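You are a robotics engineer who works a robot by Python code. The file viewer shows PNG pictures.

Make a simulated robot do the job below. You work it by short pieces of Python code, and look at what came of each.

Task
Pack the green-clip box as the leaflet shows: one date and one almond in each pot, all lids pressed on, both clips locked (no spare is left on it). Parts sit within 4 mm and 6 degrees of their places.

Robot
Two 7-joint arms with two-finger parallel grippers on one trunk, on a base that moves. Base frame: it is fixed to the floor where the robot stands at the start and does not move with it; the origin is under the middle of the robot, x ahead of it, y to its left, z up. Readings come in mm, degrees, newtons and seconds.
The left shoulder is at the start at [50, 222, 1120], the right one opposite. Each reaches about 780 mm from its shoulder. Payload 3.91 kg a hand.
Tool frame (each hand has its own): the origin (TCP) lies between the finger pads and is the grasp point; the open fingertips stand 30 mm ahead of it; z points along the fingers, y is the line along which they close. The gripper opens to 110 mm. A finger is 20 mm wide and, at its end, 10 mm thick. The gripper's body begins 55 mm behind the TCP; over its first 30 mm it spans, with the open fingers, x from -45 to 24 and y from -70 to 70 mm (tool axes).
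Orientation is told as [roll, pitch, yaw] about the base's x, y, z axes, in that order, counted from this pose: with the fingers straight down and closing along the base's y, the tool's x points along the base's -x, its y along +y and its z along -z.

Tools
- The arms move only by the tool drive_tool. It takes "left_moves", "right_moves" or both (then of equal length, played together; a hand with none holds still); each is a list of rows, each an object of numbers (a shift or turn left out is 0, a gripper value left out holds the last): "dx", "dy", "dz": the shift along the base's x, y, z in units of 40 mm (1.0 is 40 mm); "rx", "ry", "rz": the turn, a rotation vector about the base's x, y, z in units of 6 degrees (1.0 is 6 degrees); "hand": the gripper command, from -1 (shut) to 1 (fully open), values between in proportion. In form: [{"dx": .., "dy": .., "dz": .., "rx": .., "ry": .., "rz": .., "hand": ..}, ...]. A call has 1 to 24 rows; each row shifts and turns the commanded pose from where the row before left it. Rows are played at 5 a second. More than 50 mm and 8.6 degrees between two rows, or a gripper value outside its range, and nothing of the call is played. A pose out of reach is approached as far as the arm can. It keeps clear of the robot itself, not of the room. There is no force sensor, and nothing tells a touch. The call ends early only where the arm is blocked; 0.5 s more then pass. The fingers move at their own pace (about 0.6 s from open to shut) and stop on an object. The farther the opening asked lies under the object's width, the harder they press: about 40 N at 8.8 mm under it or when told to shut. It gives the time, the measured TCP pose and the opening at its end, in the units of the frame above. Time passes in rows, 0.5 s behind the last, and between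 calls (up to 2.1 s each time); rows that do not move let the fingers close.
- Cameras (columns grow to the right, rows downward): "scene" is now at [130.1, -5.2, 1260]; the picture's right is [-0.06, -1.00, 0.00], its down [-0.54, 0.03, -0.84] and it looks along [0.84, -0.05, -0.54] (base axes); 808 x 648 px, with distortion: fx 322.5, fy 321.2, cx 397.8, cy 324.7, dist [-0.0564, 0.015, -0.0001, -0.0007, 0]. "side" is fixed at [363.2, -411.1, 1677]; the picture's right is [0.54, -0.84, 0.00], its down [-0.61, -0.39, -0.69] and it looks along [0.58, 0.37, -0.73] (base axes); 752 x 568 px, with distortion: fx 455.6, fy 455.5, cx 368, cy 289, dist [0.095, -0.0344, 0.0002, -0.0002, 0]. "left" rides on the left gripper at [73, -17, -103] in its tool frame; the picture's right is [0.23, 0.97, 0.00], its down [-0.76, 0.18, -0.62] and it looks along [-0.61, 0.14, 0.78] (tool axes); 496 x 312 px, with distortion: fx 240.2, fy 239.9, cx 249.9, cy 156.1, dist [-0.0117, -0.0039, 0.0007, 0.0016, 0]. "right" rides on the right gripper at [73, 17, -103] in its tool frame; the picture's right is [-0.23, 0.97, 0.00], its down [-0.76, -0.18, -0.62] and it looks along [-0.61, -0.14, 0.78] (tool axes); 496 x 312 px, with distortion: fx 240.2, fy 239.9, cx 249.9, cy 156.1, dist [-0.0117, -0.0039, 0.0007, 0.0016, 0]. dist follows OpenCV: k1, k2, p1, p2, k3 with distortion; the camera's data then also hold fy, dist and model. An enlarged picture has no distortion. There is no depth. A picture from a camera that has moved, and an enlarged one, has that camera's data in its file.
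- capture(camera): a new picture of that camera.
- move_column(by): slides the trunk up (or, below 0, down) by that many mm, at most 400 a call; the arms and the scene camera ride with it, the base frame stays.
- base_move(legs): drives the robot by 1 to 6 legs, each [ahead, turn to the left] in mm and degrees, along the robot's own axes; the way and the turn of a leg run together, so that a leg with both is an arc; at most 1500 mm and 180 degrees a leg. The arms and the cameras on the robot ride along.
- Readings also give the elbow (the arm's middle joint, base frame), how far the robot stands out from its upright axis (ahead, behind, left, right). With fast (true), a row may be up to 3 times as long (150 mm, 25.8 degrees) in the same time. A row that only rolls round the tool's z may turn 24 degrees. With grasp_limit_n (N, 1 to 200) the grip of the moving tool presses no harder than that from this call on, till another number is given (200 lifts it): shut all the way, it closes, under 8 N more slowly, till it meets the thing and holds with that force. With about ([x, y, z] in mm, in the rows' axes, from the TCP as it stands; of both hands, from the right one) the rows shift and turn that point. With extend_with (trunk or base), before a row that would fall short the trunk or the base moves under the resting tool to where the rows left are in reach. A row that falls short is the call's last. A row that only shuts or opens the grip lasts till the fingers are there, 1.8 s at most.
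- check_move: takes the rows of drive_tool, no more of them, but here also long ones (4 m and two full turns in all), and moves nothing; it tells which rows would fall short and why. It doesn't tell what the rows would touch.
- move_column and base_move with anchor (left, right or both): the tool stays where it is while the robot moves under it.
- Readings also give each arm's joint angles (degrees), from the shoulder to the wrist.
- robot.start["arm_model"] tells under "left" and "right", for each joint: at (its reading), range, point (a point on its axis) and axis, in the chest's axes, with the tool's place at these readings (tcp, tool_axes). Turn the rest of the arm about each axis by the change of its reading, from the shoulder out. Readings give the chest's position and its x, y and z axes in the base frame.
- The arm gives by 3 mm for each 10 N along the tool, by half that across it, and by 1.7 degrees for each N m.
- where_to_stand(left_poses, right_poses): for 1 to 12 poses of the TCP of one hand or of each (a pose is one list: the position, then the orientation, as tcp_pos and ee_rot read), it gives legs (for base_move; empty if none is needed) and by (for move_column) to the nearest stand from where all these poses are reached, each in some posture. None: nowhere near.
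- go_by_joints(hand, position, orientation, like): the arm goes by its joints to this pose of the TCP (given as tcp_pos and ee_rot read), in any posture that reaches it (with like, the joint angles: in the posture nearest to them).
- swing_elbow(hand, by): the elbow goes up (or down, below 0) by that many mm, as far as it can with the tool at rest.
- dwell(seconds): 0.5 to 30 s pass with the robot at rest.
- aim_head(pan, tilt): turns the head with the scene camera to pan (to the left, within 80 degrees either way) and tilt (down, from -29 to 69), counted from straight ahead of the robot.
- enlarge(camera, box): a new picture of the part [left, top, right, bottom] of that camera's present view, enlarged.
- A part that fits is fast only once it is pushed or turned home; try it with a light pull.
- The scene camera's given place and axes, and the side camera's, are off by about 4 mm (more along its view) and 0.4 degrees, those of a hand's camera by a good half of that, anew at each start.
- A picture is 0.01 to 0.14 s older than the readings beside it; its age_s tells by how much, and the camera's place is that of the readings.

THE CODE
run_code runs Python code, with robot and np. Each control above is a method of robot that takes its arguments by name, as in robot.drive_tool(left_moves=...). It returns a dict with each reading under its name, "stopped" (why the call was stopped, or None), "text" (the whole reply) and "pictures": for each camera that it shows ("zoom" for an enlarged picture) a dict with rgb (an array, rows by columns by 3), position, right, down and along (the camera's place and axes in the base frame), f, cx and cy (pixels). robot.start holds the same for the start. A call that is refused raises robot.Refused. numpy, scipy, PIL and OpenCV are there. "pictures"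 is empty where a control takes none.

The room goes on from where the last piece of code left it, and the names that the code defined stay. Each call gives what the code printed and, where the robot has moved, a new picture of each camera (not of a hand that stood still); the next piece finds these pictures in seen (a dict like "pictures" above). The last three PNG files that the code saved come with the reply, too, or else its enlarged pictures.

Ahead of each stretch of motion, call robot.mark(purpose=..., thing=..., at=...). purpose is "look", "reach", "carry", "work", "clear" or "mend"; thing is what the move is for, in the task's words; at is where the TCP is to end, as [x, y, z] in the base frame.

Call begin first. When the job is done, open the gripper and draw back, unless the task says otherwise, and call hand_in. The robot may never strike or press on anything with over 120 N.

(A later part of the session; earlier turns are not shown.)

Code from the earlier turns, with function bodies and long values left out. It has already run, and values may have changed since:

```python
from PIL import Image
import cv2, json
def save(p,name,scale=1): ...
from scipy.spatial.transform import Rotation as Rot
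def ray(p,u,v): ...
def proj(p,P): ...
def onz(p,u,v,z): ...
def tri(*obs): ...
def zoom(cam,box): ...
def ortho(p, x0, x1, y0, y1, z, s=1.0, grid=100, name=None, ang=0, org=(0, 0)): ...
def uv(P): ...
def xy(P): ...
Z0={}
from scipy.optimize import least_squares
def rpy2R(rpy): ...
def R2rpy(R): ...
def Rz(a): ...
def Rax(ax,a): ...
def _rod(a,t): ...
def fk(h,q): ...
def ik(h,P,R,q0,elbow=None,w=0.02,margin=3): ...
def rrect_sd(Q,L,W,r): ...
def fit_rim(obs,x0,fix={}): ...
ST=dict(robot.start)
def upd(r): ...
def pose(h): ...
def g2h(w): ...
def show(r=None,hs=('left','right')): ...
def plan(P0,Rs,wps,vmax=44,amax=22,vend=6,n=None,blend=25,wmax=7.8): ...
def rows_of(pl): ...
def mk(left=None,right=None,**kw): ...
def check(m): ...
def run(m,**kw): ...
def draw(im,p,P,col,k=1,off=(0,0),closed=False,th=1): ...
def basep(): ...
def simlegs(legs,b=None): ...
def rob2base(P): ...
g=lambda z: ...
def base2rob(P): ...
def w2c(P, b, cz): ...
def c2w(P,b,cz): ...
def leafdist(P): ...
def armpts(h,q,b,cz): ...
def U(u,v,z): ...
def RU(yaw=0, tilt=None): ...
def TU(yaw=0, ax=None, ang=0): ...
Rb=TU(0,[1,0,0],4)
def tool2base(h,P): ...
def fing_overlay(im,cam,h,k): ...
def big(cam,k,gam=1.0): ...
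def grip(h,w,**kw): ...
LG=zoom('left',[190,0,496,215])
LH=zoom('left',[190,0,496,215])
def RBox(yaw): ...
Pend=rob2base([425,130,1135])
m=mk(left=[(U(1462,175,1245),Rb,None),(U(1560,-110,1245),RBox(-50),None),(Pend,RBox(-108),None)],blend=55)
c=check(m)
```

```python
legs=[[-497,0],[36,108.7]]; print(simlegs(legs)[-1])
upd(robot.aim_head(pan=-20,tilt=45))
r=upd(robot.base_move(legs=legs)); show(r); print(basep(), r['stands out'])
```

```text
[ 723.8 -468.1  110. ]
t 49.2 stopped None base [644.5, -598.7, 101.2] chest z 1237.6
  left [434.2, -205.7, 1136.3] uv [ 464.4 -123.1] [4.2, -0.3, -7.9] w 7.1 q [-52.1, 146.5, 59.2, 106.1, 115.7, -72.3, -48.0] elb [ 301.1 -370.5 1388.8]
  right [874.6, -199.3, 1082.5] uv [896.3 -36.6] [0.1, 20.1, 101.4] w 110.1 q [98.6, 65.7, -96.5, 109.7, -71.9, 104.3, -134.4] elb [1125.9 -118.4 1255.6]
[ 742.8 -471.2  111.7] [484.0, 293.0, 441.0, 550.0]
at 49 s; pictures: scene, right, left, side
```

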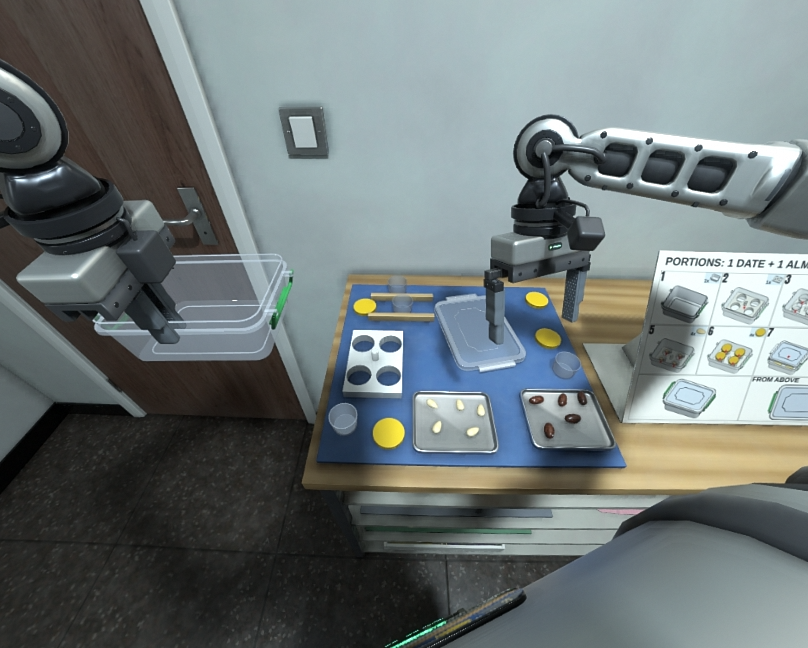

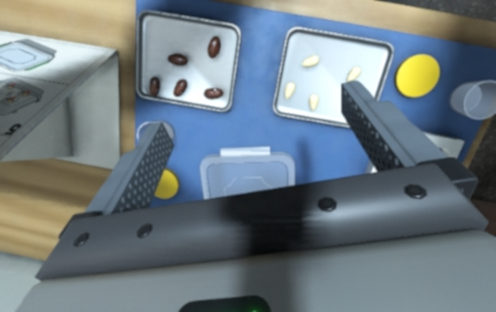

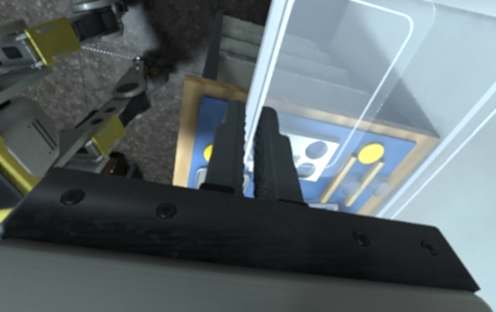

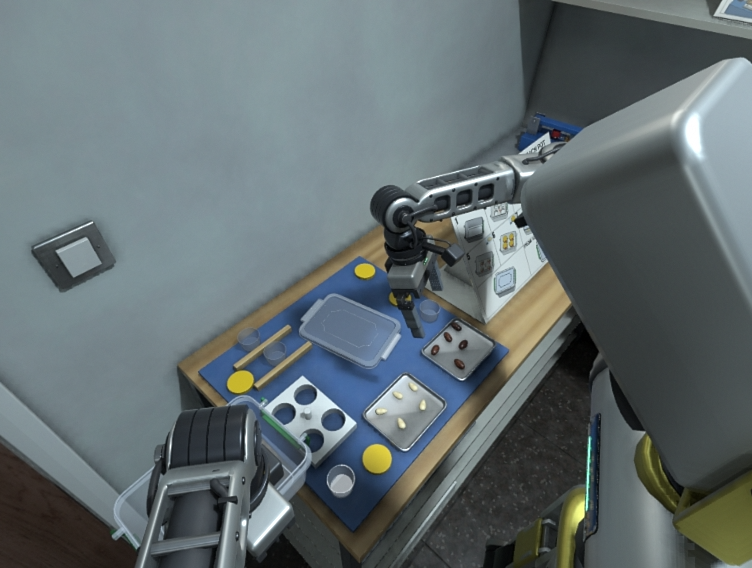

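```python
Z1={}
for n,cam,box in [('ins','scene',[325,320,425,400]),('front','scene',[320,385,500,470]),('back','scene',[340,265,450,335]),('right','scene',[500,280,620,400]),('dates','scene',[510,375,625,460]),('lid','scene',[420,285,540,380]),('box','scene',[85,240,305,370]),
                  ('Rtray','right',[125,0,405,150]),('Sins','side',[250,365,400,505])]:
    Z1[n]=zoom(cam,box)
S1=dict(seen)
ortho(S1['scene'],560,1110,-200,360,853,2,grid=50,name='a.png',ang=-10.5)
save(Z1['box'],'b.png',1.5)
b=basep(); cz=ST['chest position'][2]; q0=np.array(ST['left_joint angles'])
def Rw2c(R,b): return Rz(-(b[2]-10.5))@R
res=[]
for tgt in [(520,-60,1080),(464,-123,1100),(400,-150,1100),(330,-200,1100),(260,-260,1100)]:
  for q1 in (60,75,90,105,120):
    P=w2c(tgt,b,cz); R=Rw2c(Rb,b)
    def f(q):
        p,Rr,_=fk('left',q); return np.r_[p-P,200*Rot.from_matrix(Rr@R.T).as_rotvec(),q[0]-q1]
    s=least_squares(f,[q1,45,-85,100,80,-90,-50]); q=s.x
    ps=[fk('left',q0+(q-q0)*t) for t in np.linspace(0,1,21)]
    A=ps[0][0];B=ps[-1][0]; dev=max(np.min(np.linalg.norm(A+(B-A)*np.linspace(0,1,21)[:,None]-p[0],axis=1)) for p in ps)
    tilt=max(np.degrees(np.arccos(-p[1][2,2])) for p in ps); zmin=min(p[0][2] for p in ps)+cz
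    print(tgt,q.round(0),'dev',round(dev),'tilt',round(tilt),'zmin',round(zmin),'mid',c2w(ps[10][0],b,cz).round(0))
```

```text
(520, -60, 1080) [  60.    8.  -42.   92.   50. -125.  -55.] dev 368 tilt 15 zmin 979 mid [ 158. -304. 1054.]
(520, -60, 1080) [  75.   19.  -64.   92.   73. -108.  -45.] dev 340 tilt 22 zmin 1008 mid [ 179. -279. 1068.]
(520, -60, 1080) [ 90.  23. -84.  92.  87. -93. -43.] dev 325 tilt 29 zmin 1027 mid [ 196. -258. 1072.]
(520, -60, 1080) [ 105.   22. -104.   92.  101.  -79.  -44.] dev 311 tilt 37 zmin 1042 mid [ 218. -233. 1071.]
(520, -60, 1080) [ 120.   16. -124.   92.  118.  -64.  -49.] dev 294 tilt 48 zmin 1056 mid [ 256. -199. 1069.]
(464, -123, 1100) [  60.   24.  -41.  108.   66. -126.  -50.] dev 330 tilt 13 zmin 1035 mid [ 193. -305. 1097.]
(464, -123, 1100) [  75.   35.  -61.  108.   81. -110.  -44.] dev 313 tilt 17 zmin 1054 mid [ 205. -288. 1107.]
(464, -123, 1100) [ 90.  39. -80. 108.  90. -97. -43.] dev 306 tilt 22 zmin 1065 mid [ 212. -276. 1109.]
(464, -123, 1100) [105.  39. -98. 108.  99. -85. -44.] dev 300 tilt 29 zmin 1073 mid [ 224. -262. 1107.]
(464, -123, 1100) [ 120.   35. -117.  108.  108.  -72.  -47.] dev 291 tilt 37 zmin 1081 mid [ 244. -240. 1101.]
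(400, -150, 1100) [  60.   38.  -40.  110.   73. -121.  -56.] dev 259 tilt 13 zmin 1062 mid [ 194. -303. 1127.]
(400, -150, 1100) [  75.   47.  -61.  110.   84. -107.  -53.] dev 252 tilt 13 zmin 1071 mid [ 200. -294. 1131.]
(400, -150, 1100) [ 90.  51. -80. 110.  91. -96. -52.] dev 250 tilt 17 zmin 1075 mid [ 203. -290. 1129.]
(400, -150, 1100) [105.  51. -98. 110.  98. -87. -53.] dev 249 tilt 23 zmin 1076 mid [ 209. -283. 1123.]
(400, -150, 1100) [ 120.   48. -117.  110.  105.  -76.  -55.] dev 243 tilt 29 zmin 1077 mid [ 222. -269. 1112.]
(330, -200, 1100) [  60.   58.  -42.  114.   82. -112.  -65.] dev 174 tilt 14 zmin 1089 mid [ 199. -299. 1160.]
(330, -200, 1100) [  75.   64.  -62.  114.   88. -103.  -64.] dev 177 tilt 15 zmin 1089 mid [ 197. -301. 1159.]
(330, -200, 1100) [ 90.  66. -80. 114.  92. -96. -64.] dev 183 tilt 15 zmin 1087 mid [ 194. -306. 1155.]
(330, -200, 1100) [105.  66. -98. 114.  96. -90. -64.] dev 187 tilt 16 zmin 1084 mid [ 193. -310. 1148.]
(330, -200, 1100) [ 120.   64. -116.  114.  100.  -83.  -65.] dev 187 tilt 20 zmin 1080 mid [ 196. -308. 1136.]
(260, -260, 1100) [  60.   79.  -46.  114.   90. -101.  -79.] dev 112 tilt 16 zmin 1100 mid [ 198. -294. 1187.]
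(260, -260, 1100) [ 75.  81. -63. 114.  92. -98. -79.] dev 123 tilt 17 zmin 1099 mid [ 188. -308. 1187.]
(260, -260, 1100) [ 90.  81. -80. 114.  93. -95. -79.] dev 133 tilt 18 zmin 1098 mid [ 180. -323. 1185.]
(260, -260, 1100) [105.  82. -96. 114.  95. -93. -79.] dev 142 tilt 18 zmin 1094 mid [ 173. -337. 1180.]
(260, -260, 1100) [ 120.   81. -112.  114.   96.  -91.  -79.] dev 149 tilt 19 zmin 1089 mid [ 169. -348. 1171.]
at 49 s; pictures: a.png, b.png
```

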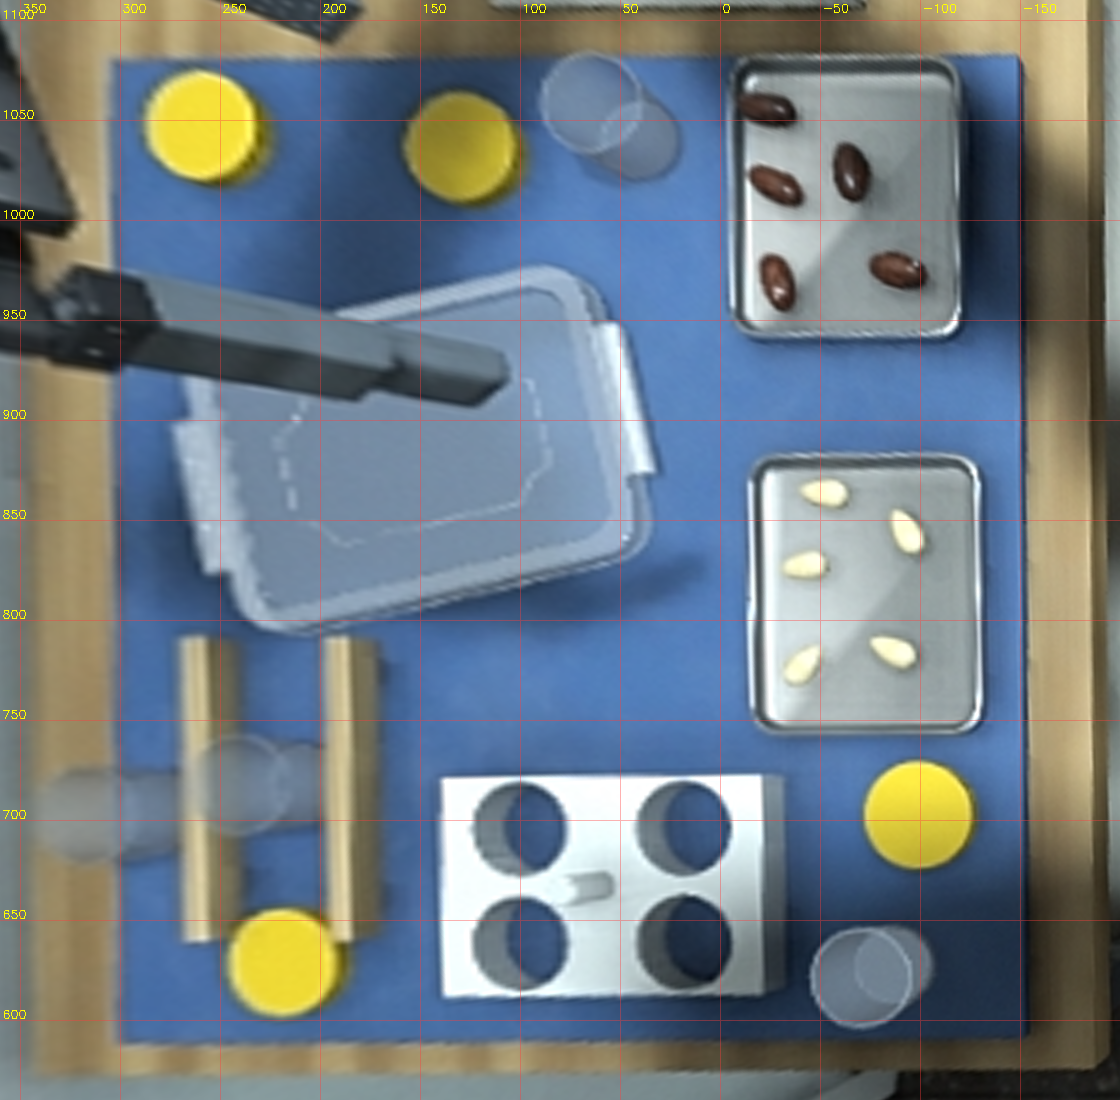

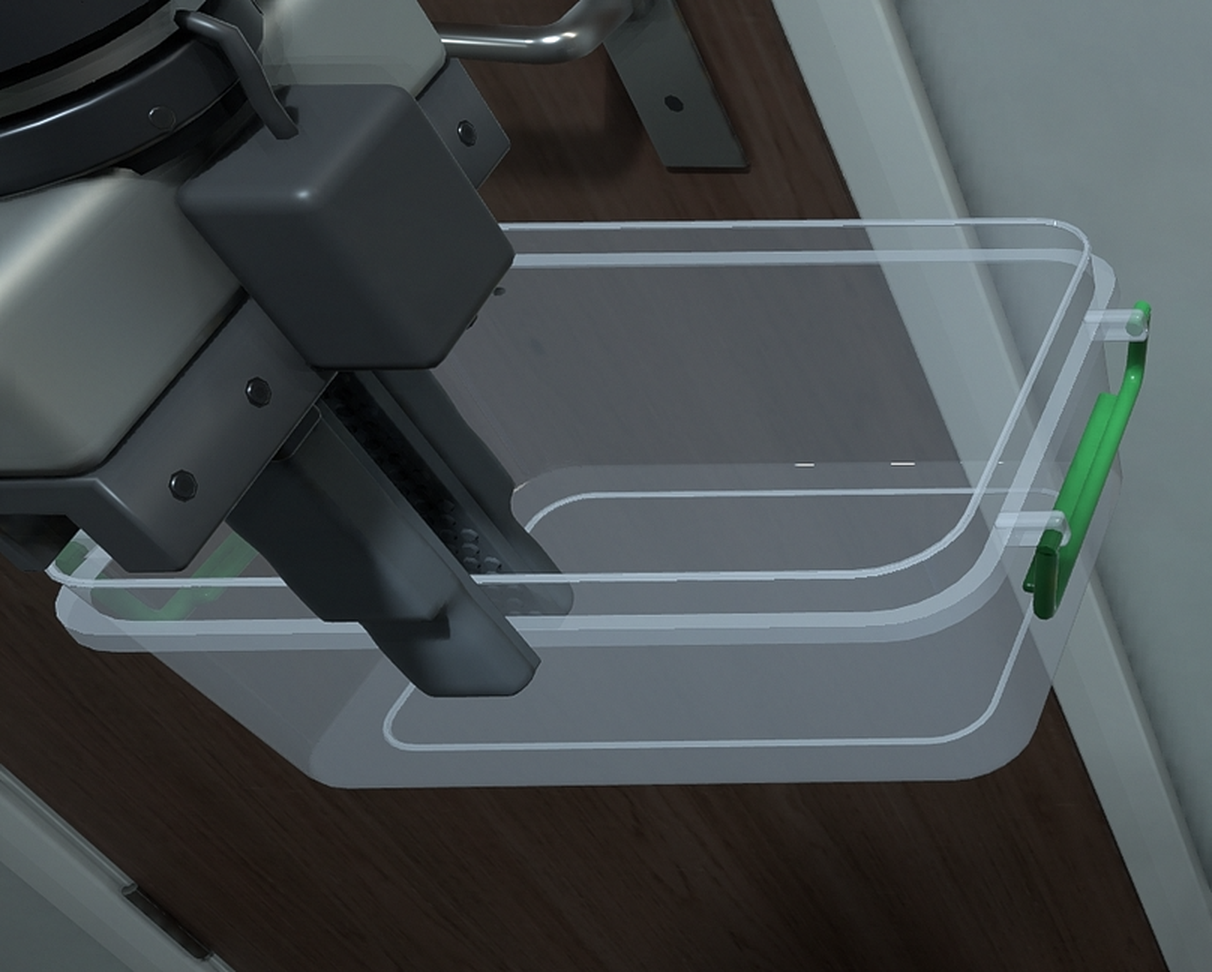

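```python
m=mk(left=[(U(690,-9,1000),Rb,None),(U(690,-9,932),Rb,None)]); check(m)
Image.fromarray(big(Z1['ins'],1.5)).save('a.png'); Image.fromarray(big(Z1['Sins'],1.5)).save('b.png'); Image.fromarray(big(Z0['insC'],1.5)).save('c.png')
```

```text
10 rows: left hand would fall short: row 2, 3, 4, 5, 6, 7, 8, 10 (row 2: joint 1, 2 at its end (1 is at the shoulder); short by 31.0 mm and 0.0 degrees; another posture of the arm reaches the last pose; with extend_with the robot looks for a place from which the rows are in reach)
at 49 s; pictures: scene, side, a.png, b.png, c.png
```

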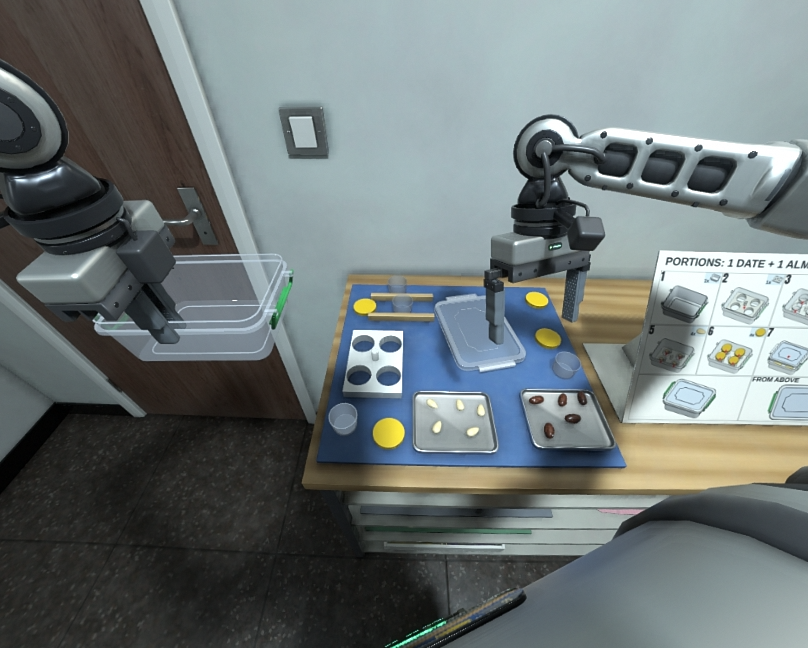

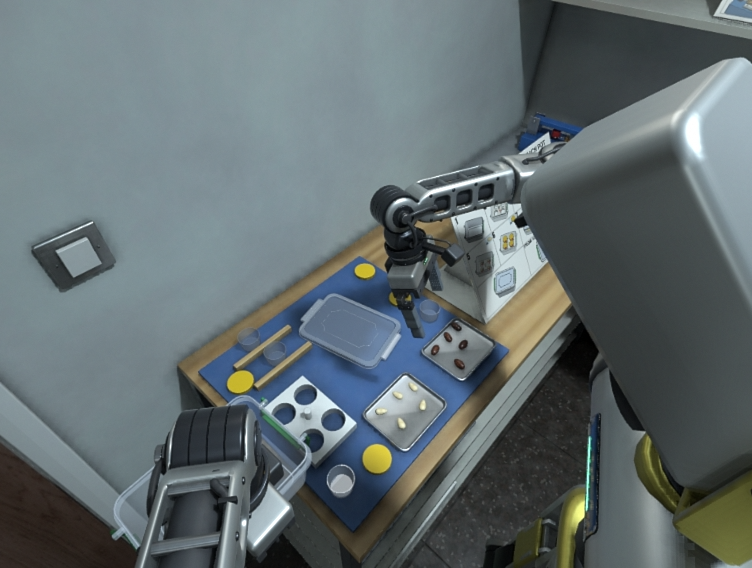

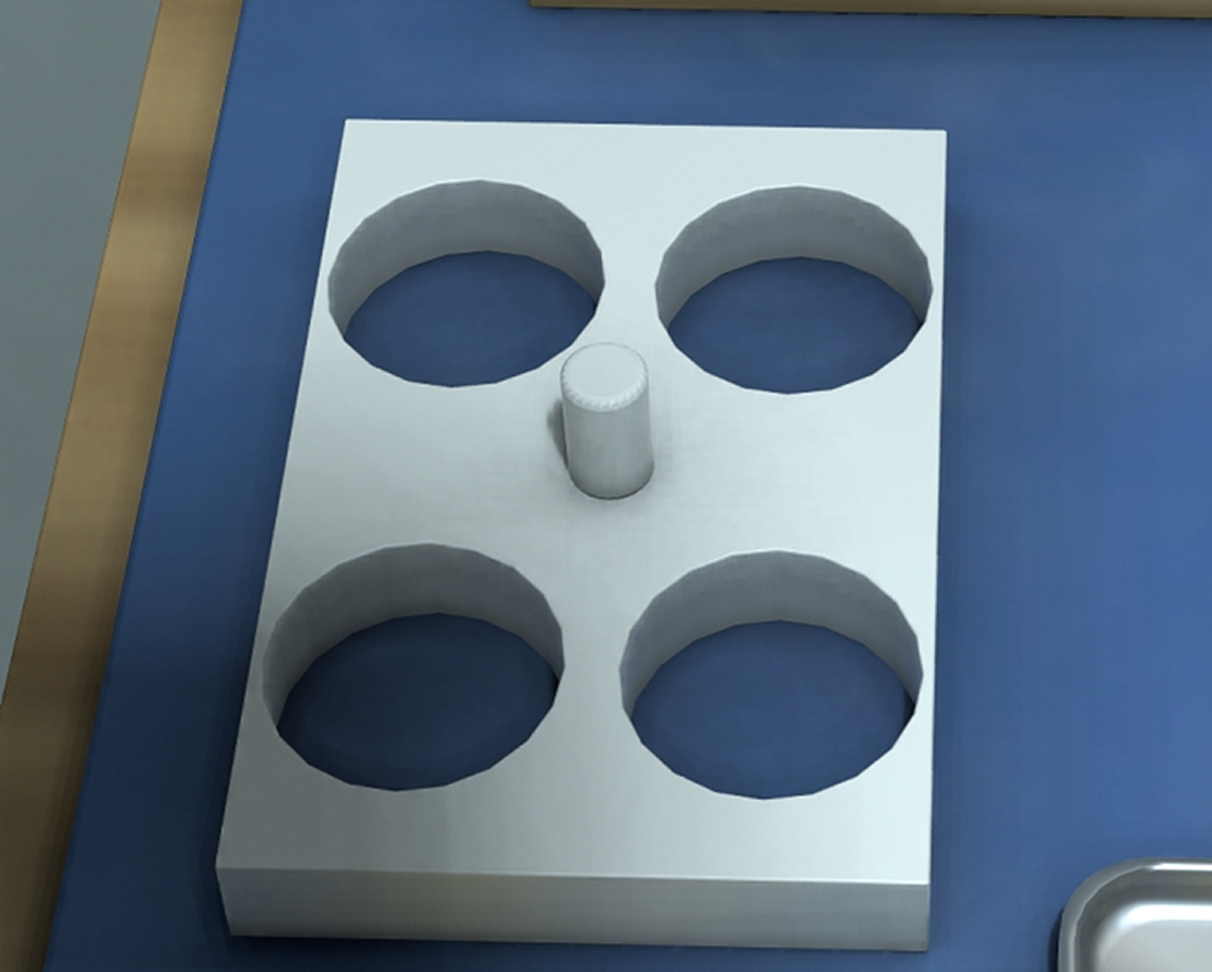

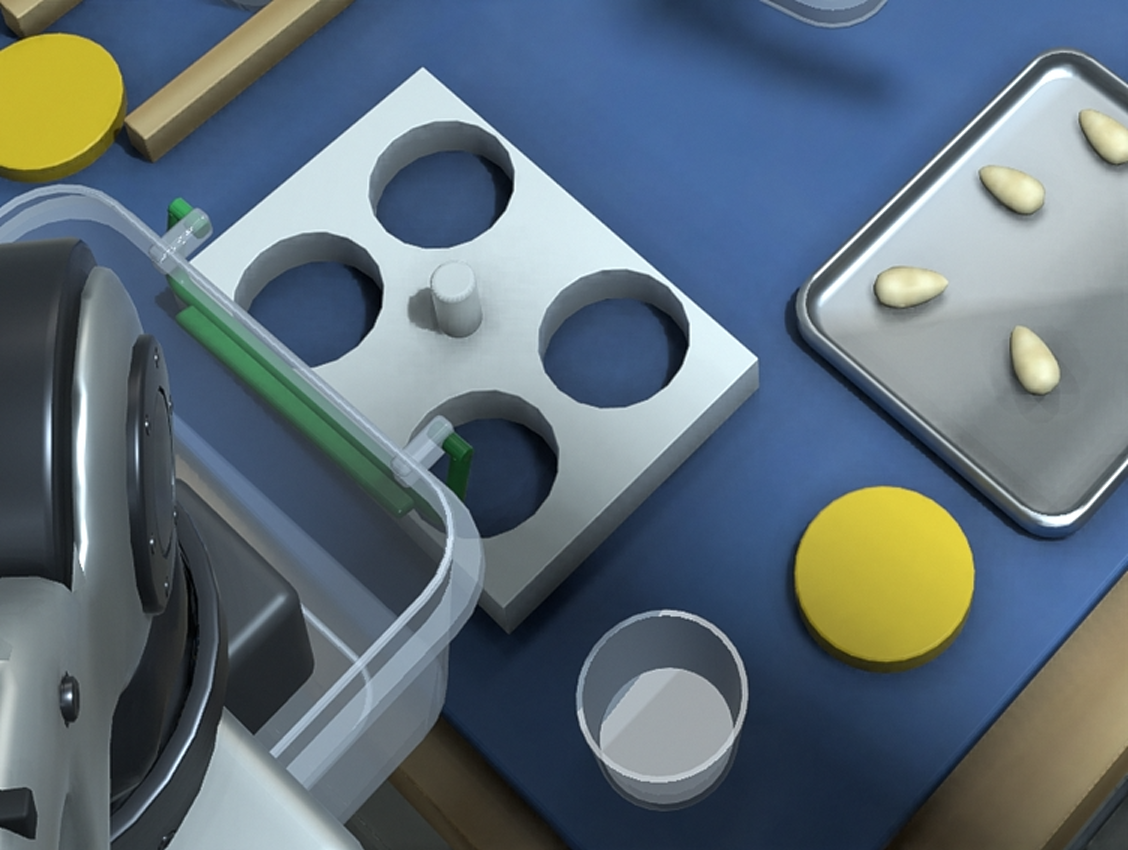

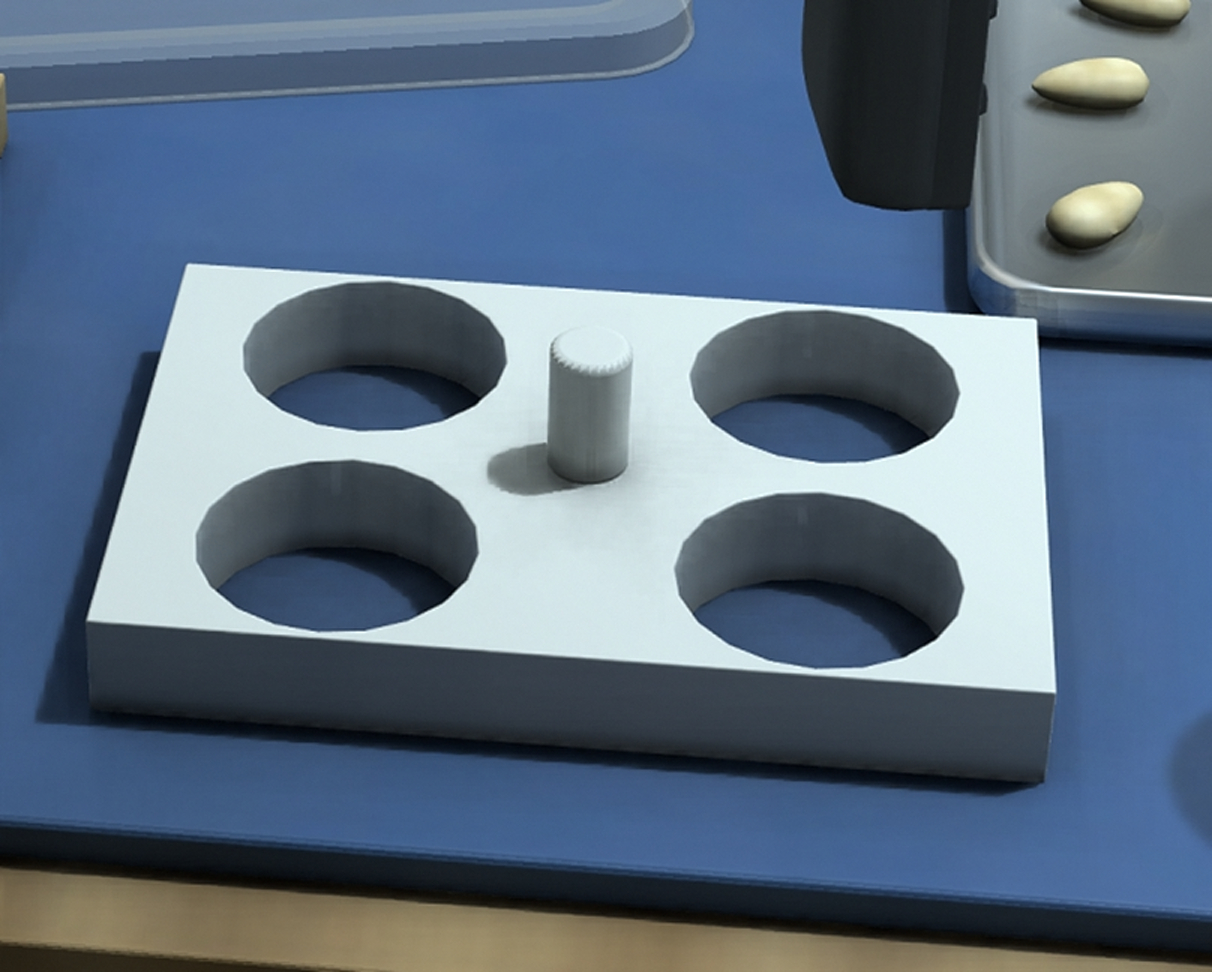

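```python
k=1.5
I={'nearR':[(217,868),(1055,692),(506,608)],'farR':[(928,884),(1036,320),(758,358)],'farL':[(946,131),(188,264),(421,67)],'nearL':[(346,120),(88,621),None],'knob':[(605,374),(591,347),(453,280)],
   'nearRb':[(230,934),(1044,781),(511,633)],'farRb':[(926,949),None,(759,385)]}
cams=[Z1['ins'],Z0['insC'],Z1['Sins']]
for n,o in I.items():
    P,e=tri(*[(c,p[0]/k,p[1]/k) for c,p in zip(cams,o) if p]); print(n,uv(P),e, uv(onz(cams[0],o[0][0]/k,o[0][1]/k,P[2])))
def qfor(h,Puv,R,b=None,cz=None,q0=None,elb=None):
    b=basep() if b is None else b; cz=cz or ST['chest position'][2]
    q0=np.array(ST[h+'_joint angles']) if q0 is None else np.array(q0,float)
    q,e=ik(h,w2c(Puv,b,cz),Rw2c(R,b),q0); return q.round(0),round(e,1),c2w(fk(h,q)[2][3],b,cz).round(0)
for yaw in (0,45,90,135,180): print(yaw,qfor('right',(667,45,895),TU(yaw),q0=[70,10,-70,80,-70,70,-100]))
```

```text
nearR [617.3 -35.  866.9] [3.2, 1.0, 3.9] [617.5 -31.3 866.9]
farR [722.9 -34.5 867.3] [3.2, 1.0, 3.8] [723.3 -30.8 867.3]
farL [722.1 120.3 867.2] [2.9, 1.0, 3.4] [722.6 124.2 867.2]
nearL [616.3 121.6 867.5] [1.2, 1.2] [616.5 123.2 867.5]
knob [669.8  42.8 890.6] [2.8, 1.1, 3.6] [670.   46.5 890.6]
nearRb [617.2 -34.9 848.8] [3.2, 0.9, 3.9] [617.3 -31.2 848.8]
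farRb [721.6 -38.7 857.3] [3.1, 3.1] [723.2 -35.6 857.3]
0 (array([  70.,   24.,  -87.,   74., -106.,   80.,  -18.]), np.float64(0.0), array([ 930.,  -60., 1143.]))
45 (array([  72.,   24.,  -91.,   74., -103.,   77.,  -62.]), np.float64(0.0), array([ 929.,  -57., 1153.]))
90 (array([  74.,   24.,  -94.,   74., -101.,   76., -107.]), np.float64(0.0), array([ 927.,  -55., 1160.]))
135 (array([  75.,   24.,  -96.,   74., -100.,   75., -152.]), np.float64(0.0), array([ 926.,  -53., 1165.]))
180 (array([ 100.,   15., -138.,   89.,  -90.,   44., -169.]), np.float64(47.8), array([ 884.,  -50., 1275.]))
at 49 s; pictures: none, as the robot has not moved
```

```python
robot.mark(purpose='carry',thing='green-clip box',at=U(690,-9,932).tolist())
try:
    r=upd(robot.go_by_joints(hand='left',position=U(330,-200,1100).tolist(),orientation=R2rpy(Rb).tolist(),like=[75,64,-62,114,88,-103,-64])); show(r)
except robot.Refused as e: print('refused',e)
```

```text
refused it found no way there; nothing moved
at 49 s; pictures: scene, side
```

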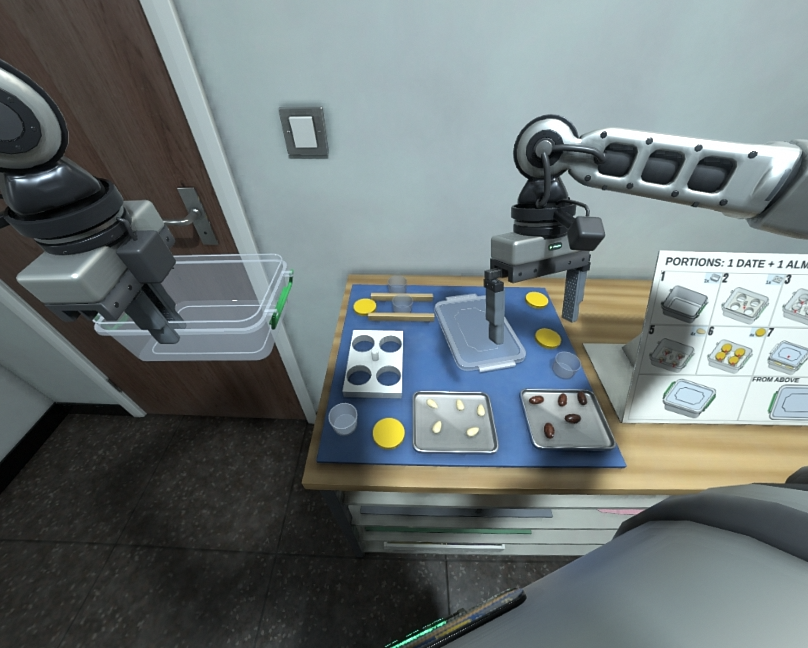

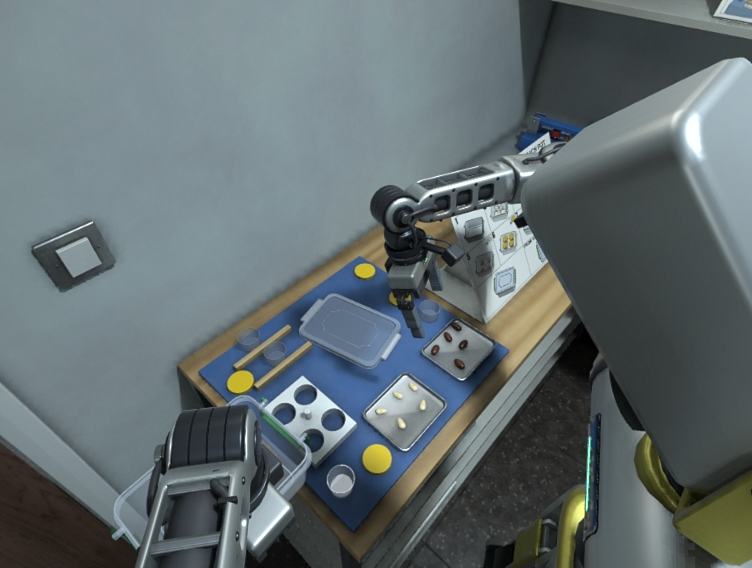

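```python
tgt=(250,-270,1110); P=w2c(tgt,b,cz); R=Rw2c(Rb,b)
for q1 in (45,):
    def f(q):
        p,Rr,_=fk('left',q); return np.r_[p-P,200*Rot.from_matrix(Rr@R.T).as_rotvec(),q[0]-q1]
    q=least_squares(f,[q1,80,-40,114,90,-100,-80]).x; print(q)
try:
    r=upd(robot.go_by_joints(hand='left',position=U(*tgt).tolist(),orientation=R2rpy(Rb).tolist(),like=q.tolist())); show(r)
except robot.Refused as e: print('refused',e)
```

```text
[  45.    77.   -26.7  113.5   88.2 -107.1  -80.9]
t 53.2 stopped None base [644.5, -598.7, 101.2] chest z 1238.0
  left [197.2, -310.4, 1111.0] uv [ 250.5 -269.3] [4.0, 0.0, -10.4] w 7.1 q [43.3, 76.2, -24.6, 113.3, 87.6, -107.9, -81.1] elb [ 226.7 -550.3 1193.5]
  right [874.4, -199.4, 1082.6] uv [896.1 -36.7] [0.1, 20.1, 101.4] w 110.1 q [98.8, 65.7, -96.7, 109.7, -71.9, 104.2, -134.4] elb [1125.7 -113.5 1257.1]
at 53 s; pictures: scene, left, side
```

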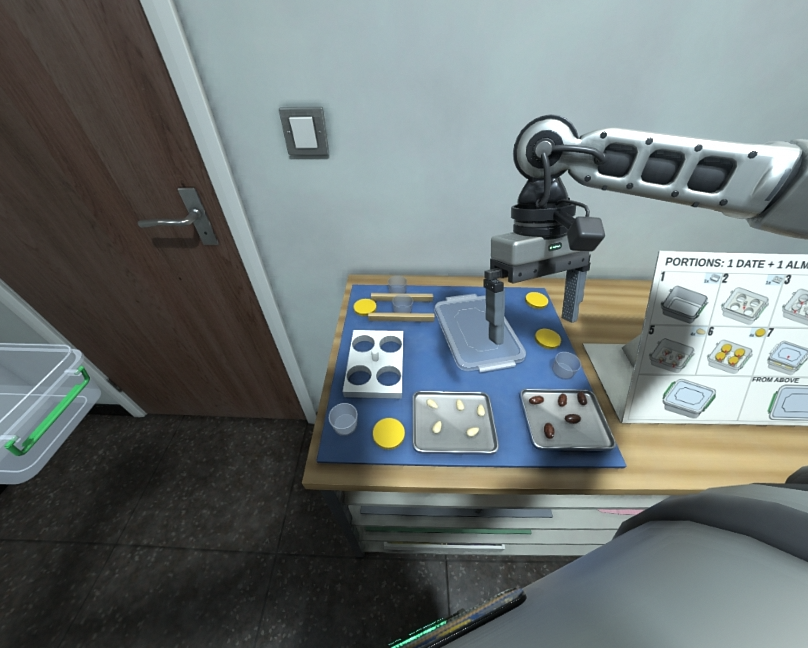

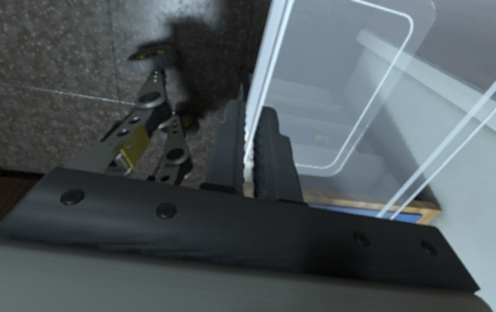

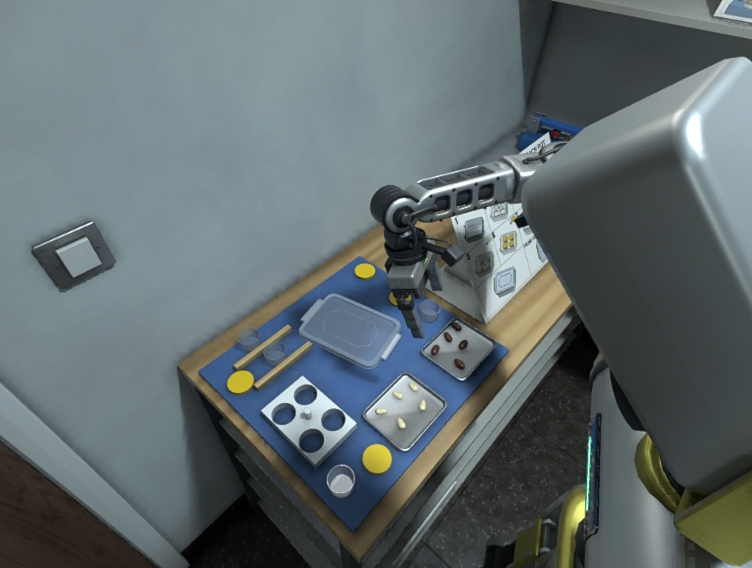

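```python
robot.mark(purpose='reach',thing='insert',at=U(670,43,900).tolist())
m=mk(left=[(U(400,-130,1020),Rb,None)],right=[(U(690,38,985),TU(90),40),(U(670,43,950),TU(90),40,20)],blend=40); c=check(m)
if 'every row' in c['text']: r=run(m)
zk=zoom('right',[90,0,410,200]); im=big(zk,2.4,0.8); fing_overlay(im,zk,'right',2.4); Image.fromarray(im).save('a.png')
```

```text
9 rows: every row is in reach
t 55.5 stopped None base [644.5, -598.7, 101.2] chest z 1237.8
  left [370.2, -201.3, 1018.3] uv [ 400.7 -130.5] [4.2, 0.0, -10.8] w 7.1 q [60.7, 43.6, -57.9, 106.6, 70.2, -102.2, -57.9] elb [ 262.1 -387.4 1138.3]
  right [665.8, -81.0, 950.0] uv [669.4  41.7] [0.1, -0.1, 79.5] w 40.1 q [84.4, 26.2, -100.6, 79.8, -92.8, 76.2, -103.6] elb [ 936.6  -45.1 1209.5]
at 55 s; pictures: scene, right, left, side, a.png
```

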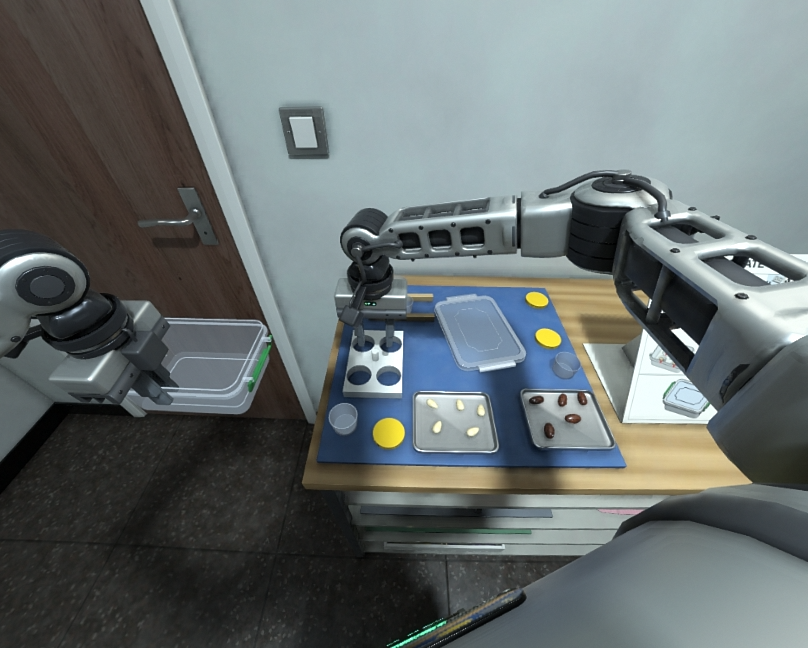

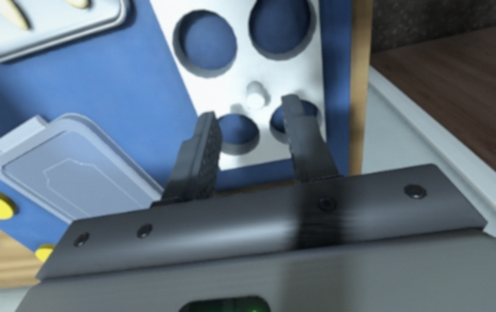

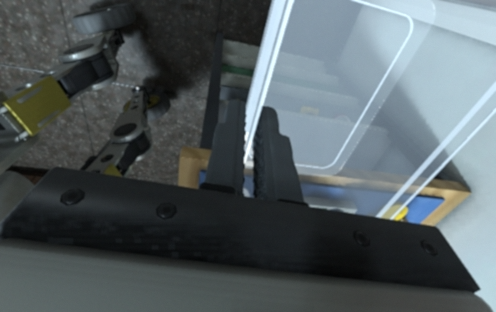

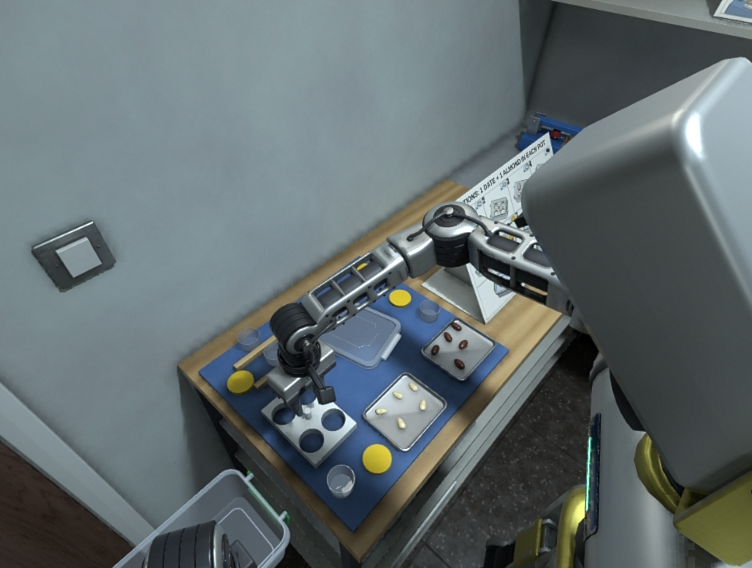

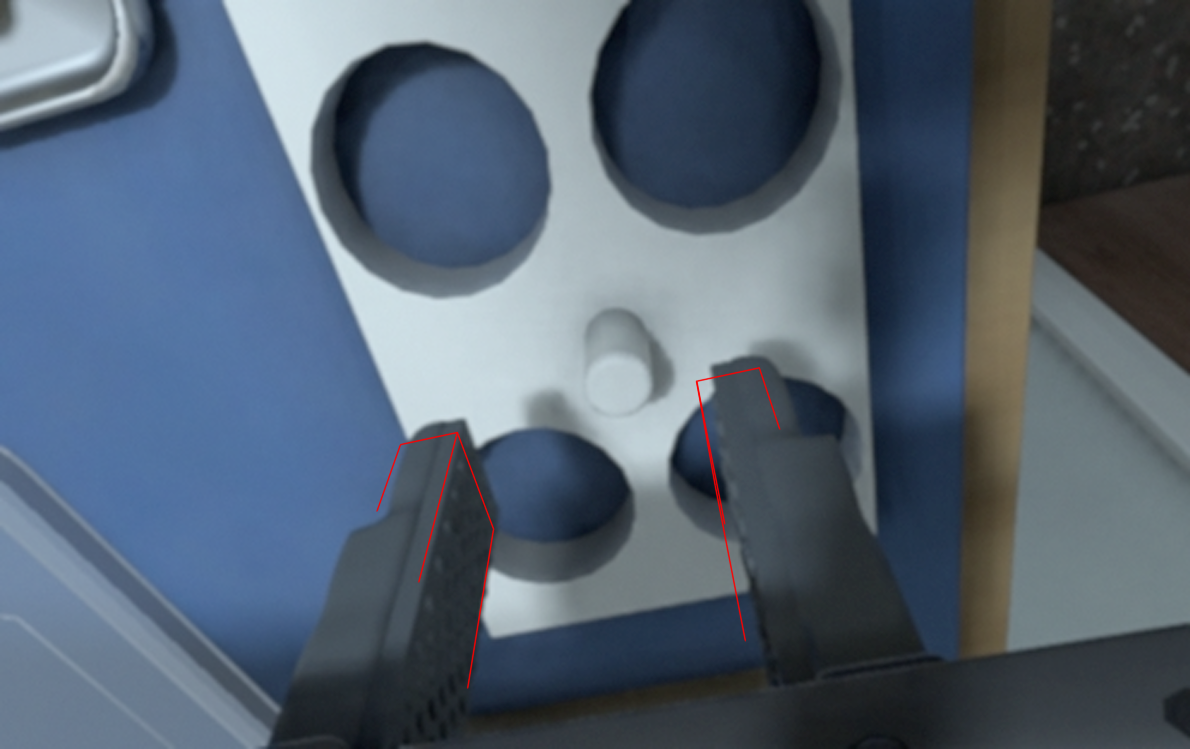

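```python
za=zoom('right',[190,95,240,145]); zb_=zoom('right',[262,80,312,130])
def crop(cam,box,k,gam=.7):
    im=np.asarray(cam['rgb']).astype(np.uint8)[box[1]:box[3],box[0]:box[2]]
    im=cv2.resize(im,None,fx=k,fy=k,interpolation=cv2.INTER_CUBIC); return np.clip(255*(im/255.)**gam,0,255).astype(np.uint8)
R110=robot.start['pictures']['right']
top=np.hstack([big(za,1.25,.6),big(zb_,1.25,.6)])
bot=np.hstack([crop(R110,[135,112,197,162],10),crop(R110,[320,70,382,120],10)])
print(za['rgb'].shape,top.shape,bot.shape)
Image.fromarray(top).save('a.png'); Image.fromarray(bot).save('b.png')
print({k:v for k,v in za.items() if k!='rgb'}); print({k:v for k,v in seen['right'].items() if k!='rgb'})
```

```text
(312, 496, 3) (390, 1240, 3) (500, 1240, 3)
{'position': array([ 633.8, -150.4, 1049.9]), 'right': array([-0.9,  0.4,  0. ]), 'down': array([0.3, 0.7, 0.6]), 'along': array([ 0.2,  0.6, -0.8]), 'f': 1490.9, 'cx': 465.0, 'cy': 380.6, 'age_s': 0.048}
{'position': array([ 633.8, -150.4, 1049.9]), 'right': array([-0.9,  0.4,  0. ]), 'down': array([0.3, 0.7, 0.6]), 'along': array([ 0.2,  0.6, -0.8]), 'f': 240.2, 'cx': 249.9, 'cy': 156.1, 'fy': 239.9, 'dist': array([-0., -0.,  0.,  0.,  0.]), 'model': 'radial', 'age_s': 0.048}
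at 55 s; pictures: a.png, b.png
```

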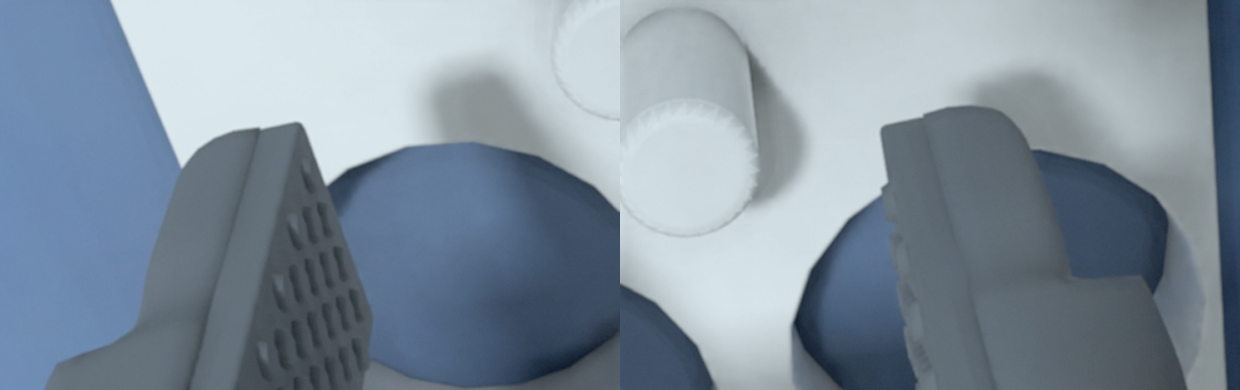

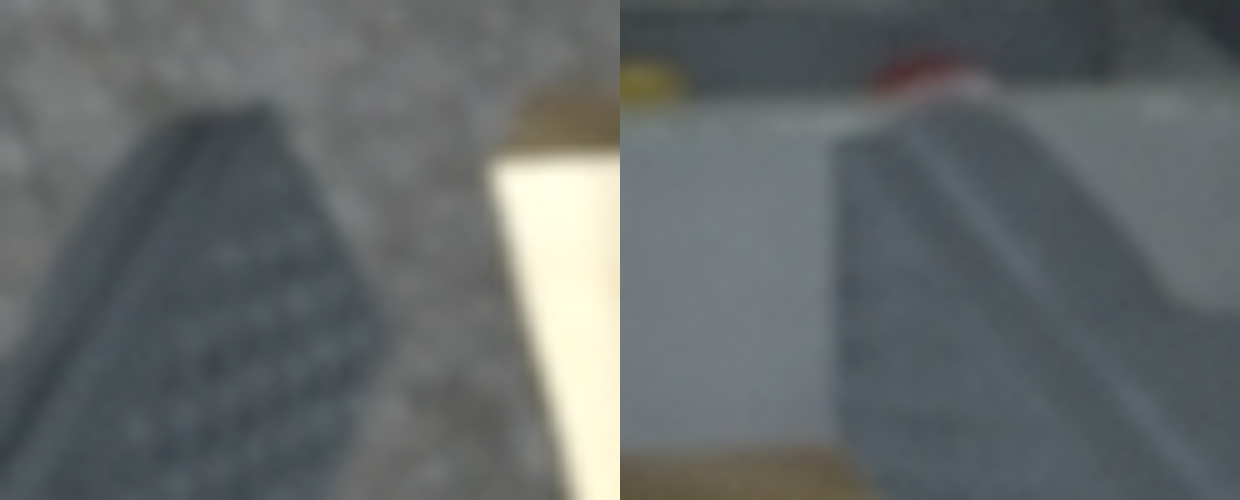

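```python
def intool(cam,P,R):
    c=dict(cam); c['position']=(cam['position']-P)@R
    for k in('right','down','along'): c[k]=cam[k]@R
    return c
Pr,Rr=pose('right'); Pr0=np.array(robot.start['right_tcp_pos']); Rr0=rpy2R(robot.start['right_ee_rot'])
np.set_printoptions(precision=3,suppress=True); print(intool(za,Pr,Rr)['position'],intool(R110,Pr0,Rr0)['position'],intool(za,Pr,Rr)['along'],intool(R110,Pr0,Rr0)['along'])
o1=lambda x,y,k:((x+.5)/k-.5,(y+.5)/k-.5)
obs=[(intool(za,Pr,Rr),o1(301,122,1.25),(1,-1,40.1)),(intool(za,Pr,Rr),o1(372,322,1.25),(-1,-1,40.1)),(intool(zb_,Pr,Rr),o1(261,125,1.25),(1,1,40.1))]
c0=intool(R110,Pr0,Rr0)
for (x,y),off,s in [((272,100),(135,112),(1,-1)),((392,322),(135,112),(-1,-1)),((215,140),(320,70),(1,1)),((218,440),(320,70),(-1,1))]:
    a=o1(x,y,10); obs.append((c0,(a[0]+off[0],a[1]+off[1]),(*s,110.1)))
def f(p):
    out=[]
    for c,px,(sx,sy,w) in obs:
        c=dict(c); c['position']=c['position']+p[:3]
        out+=list((proj(c,[sx*p[4],sy*(w/2+p[3]),30])[0]-px)/c['f']*150)
    return np.array(out)
s=least_squares(f,[0,0,0,0,10]); print(s.x,s.fun)
np.set_printoptions(precision=1,suppress=True)
CAL={'right':s.x[:3].copy(),'left':np.array([0.,0,0])}
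def hcam(h,cam):
    c=dict(cam); c['position']=cam['position']+pose(h)[1]@CAL[h]; return c
def hz(h,box): return hcam(h,zoom(h,box))
zk=hcam('right',zk); k=2.4
for z in (864,867,870):
    a=onz(zk,224/k,2/k,z); b2=onz(zk,490/k,637/k,z); c_=onz(zk,850/k,2/k,z); d=onz(zk,875/k,520/k,z); e=onz(zk,745/k,592/k,z)
    print(z,uv(a),uv(b2),uv(c_),uv(d),uv(e),'knob top',uv(onz(zk,619/k,383/k,z+23.4)),'base',uv(onz(zk,615/k,340/k,z)))
```

```text
[ 73.895  18.992 -99.996] [  73.7     18.018 -104.032] [-0.606 -0.142  0.782] [-0.607 -0.141  0.782]
[-1.833 -1.865  0.822  0.202  9.679] [-0.473  1.141 -0.197  1.285 -0.5    1.297  0.384 -0.818  0.8    0.349
  0.149 -1.499 -0.043 -1.694]
864 [719.8 -29.3 864. ] [719.7 125.  864. ] [612.5  -4.1 864. ] [612.3 109.4 864. ] [647.5 125.3 864. ] knob top [665.7  46.4 887.4] base [666.3  47.3 864. ]
867 [718.7 -29.3 867. ] [718.6 122.5 867. ] [613.2  -4.5 867. ] [613.  107.1 867. ] [647.6 122.8 867. ] knob top [665.5  45.  890.4] base [666.1  46.1 867. ]
870 [717.6 -29.3 870. ] [717.5 120.  870. ] [613.8  -4.9 870. ] [613.6 104.8 870. ] [647.7 120.2 870. ] knob top [665.2  43.6 893.4] base [665.9  44.8 870. ]
at 55 s; pictures: none, as the robot has not moved
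```

```python
r=robot.capture(camera='right'); print(r['text']); print([k for k in r])
r2=robot.enlarge(camera='right',box=[190,95,240,145]); print(r2['text'])
print(r['pictures']['right']['position'],r2['pictures']['zoom']['position'])
r3=robot.check_move(right_moves=[dict(dz=0.01)]); print(r3['text'],[k for k in r3])
```

```text
taken
['stopped', 'text', 'taken', 'pictures']
6.21 times; it has an f, cx and cy of its own
[ 633.8 -150.4 1049.9] [ 633.8 -150.4 1049.9]
every row is in reach ['stopped', 'text', 'every row is in reach', 'pictures']
at 55 s; pictures: scene, side, 091_zoom.png
```

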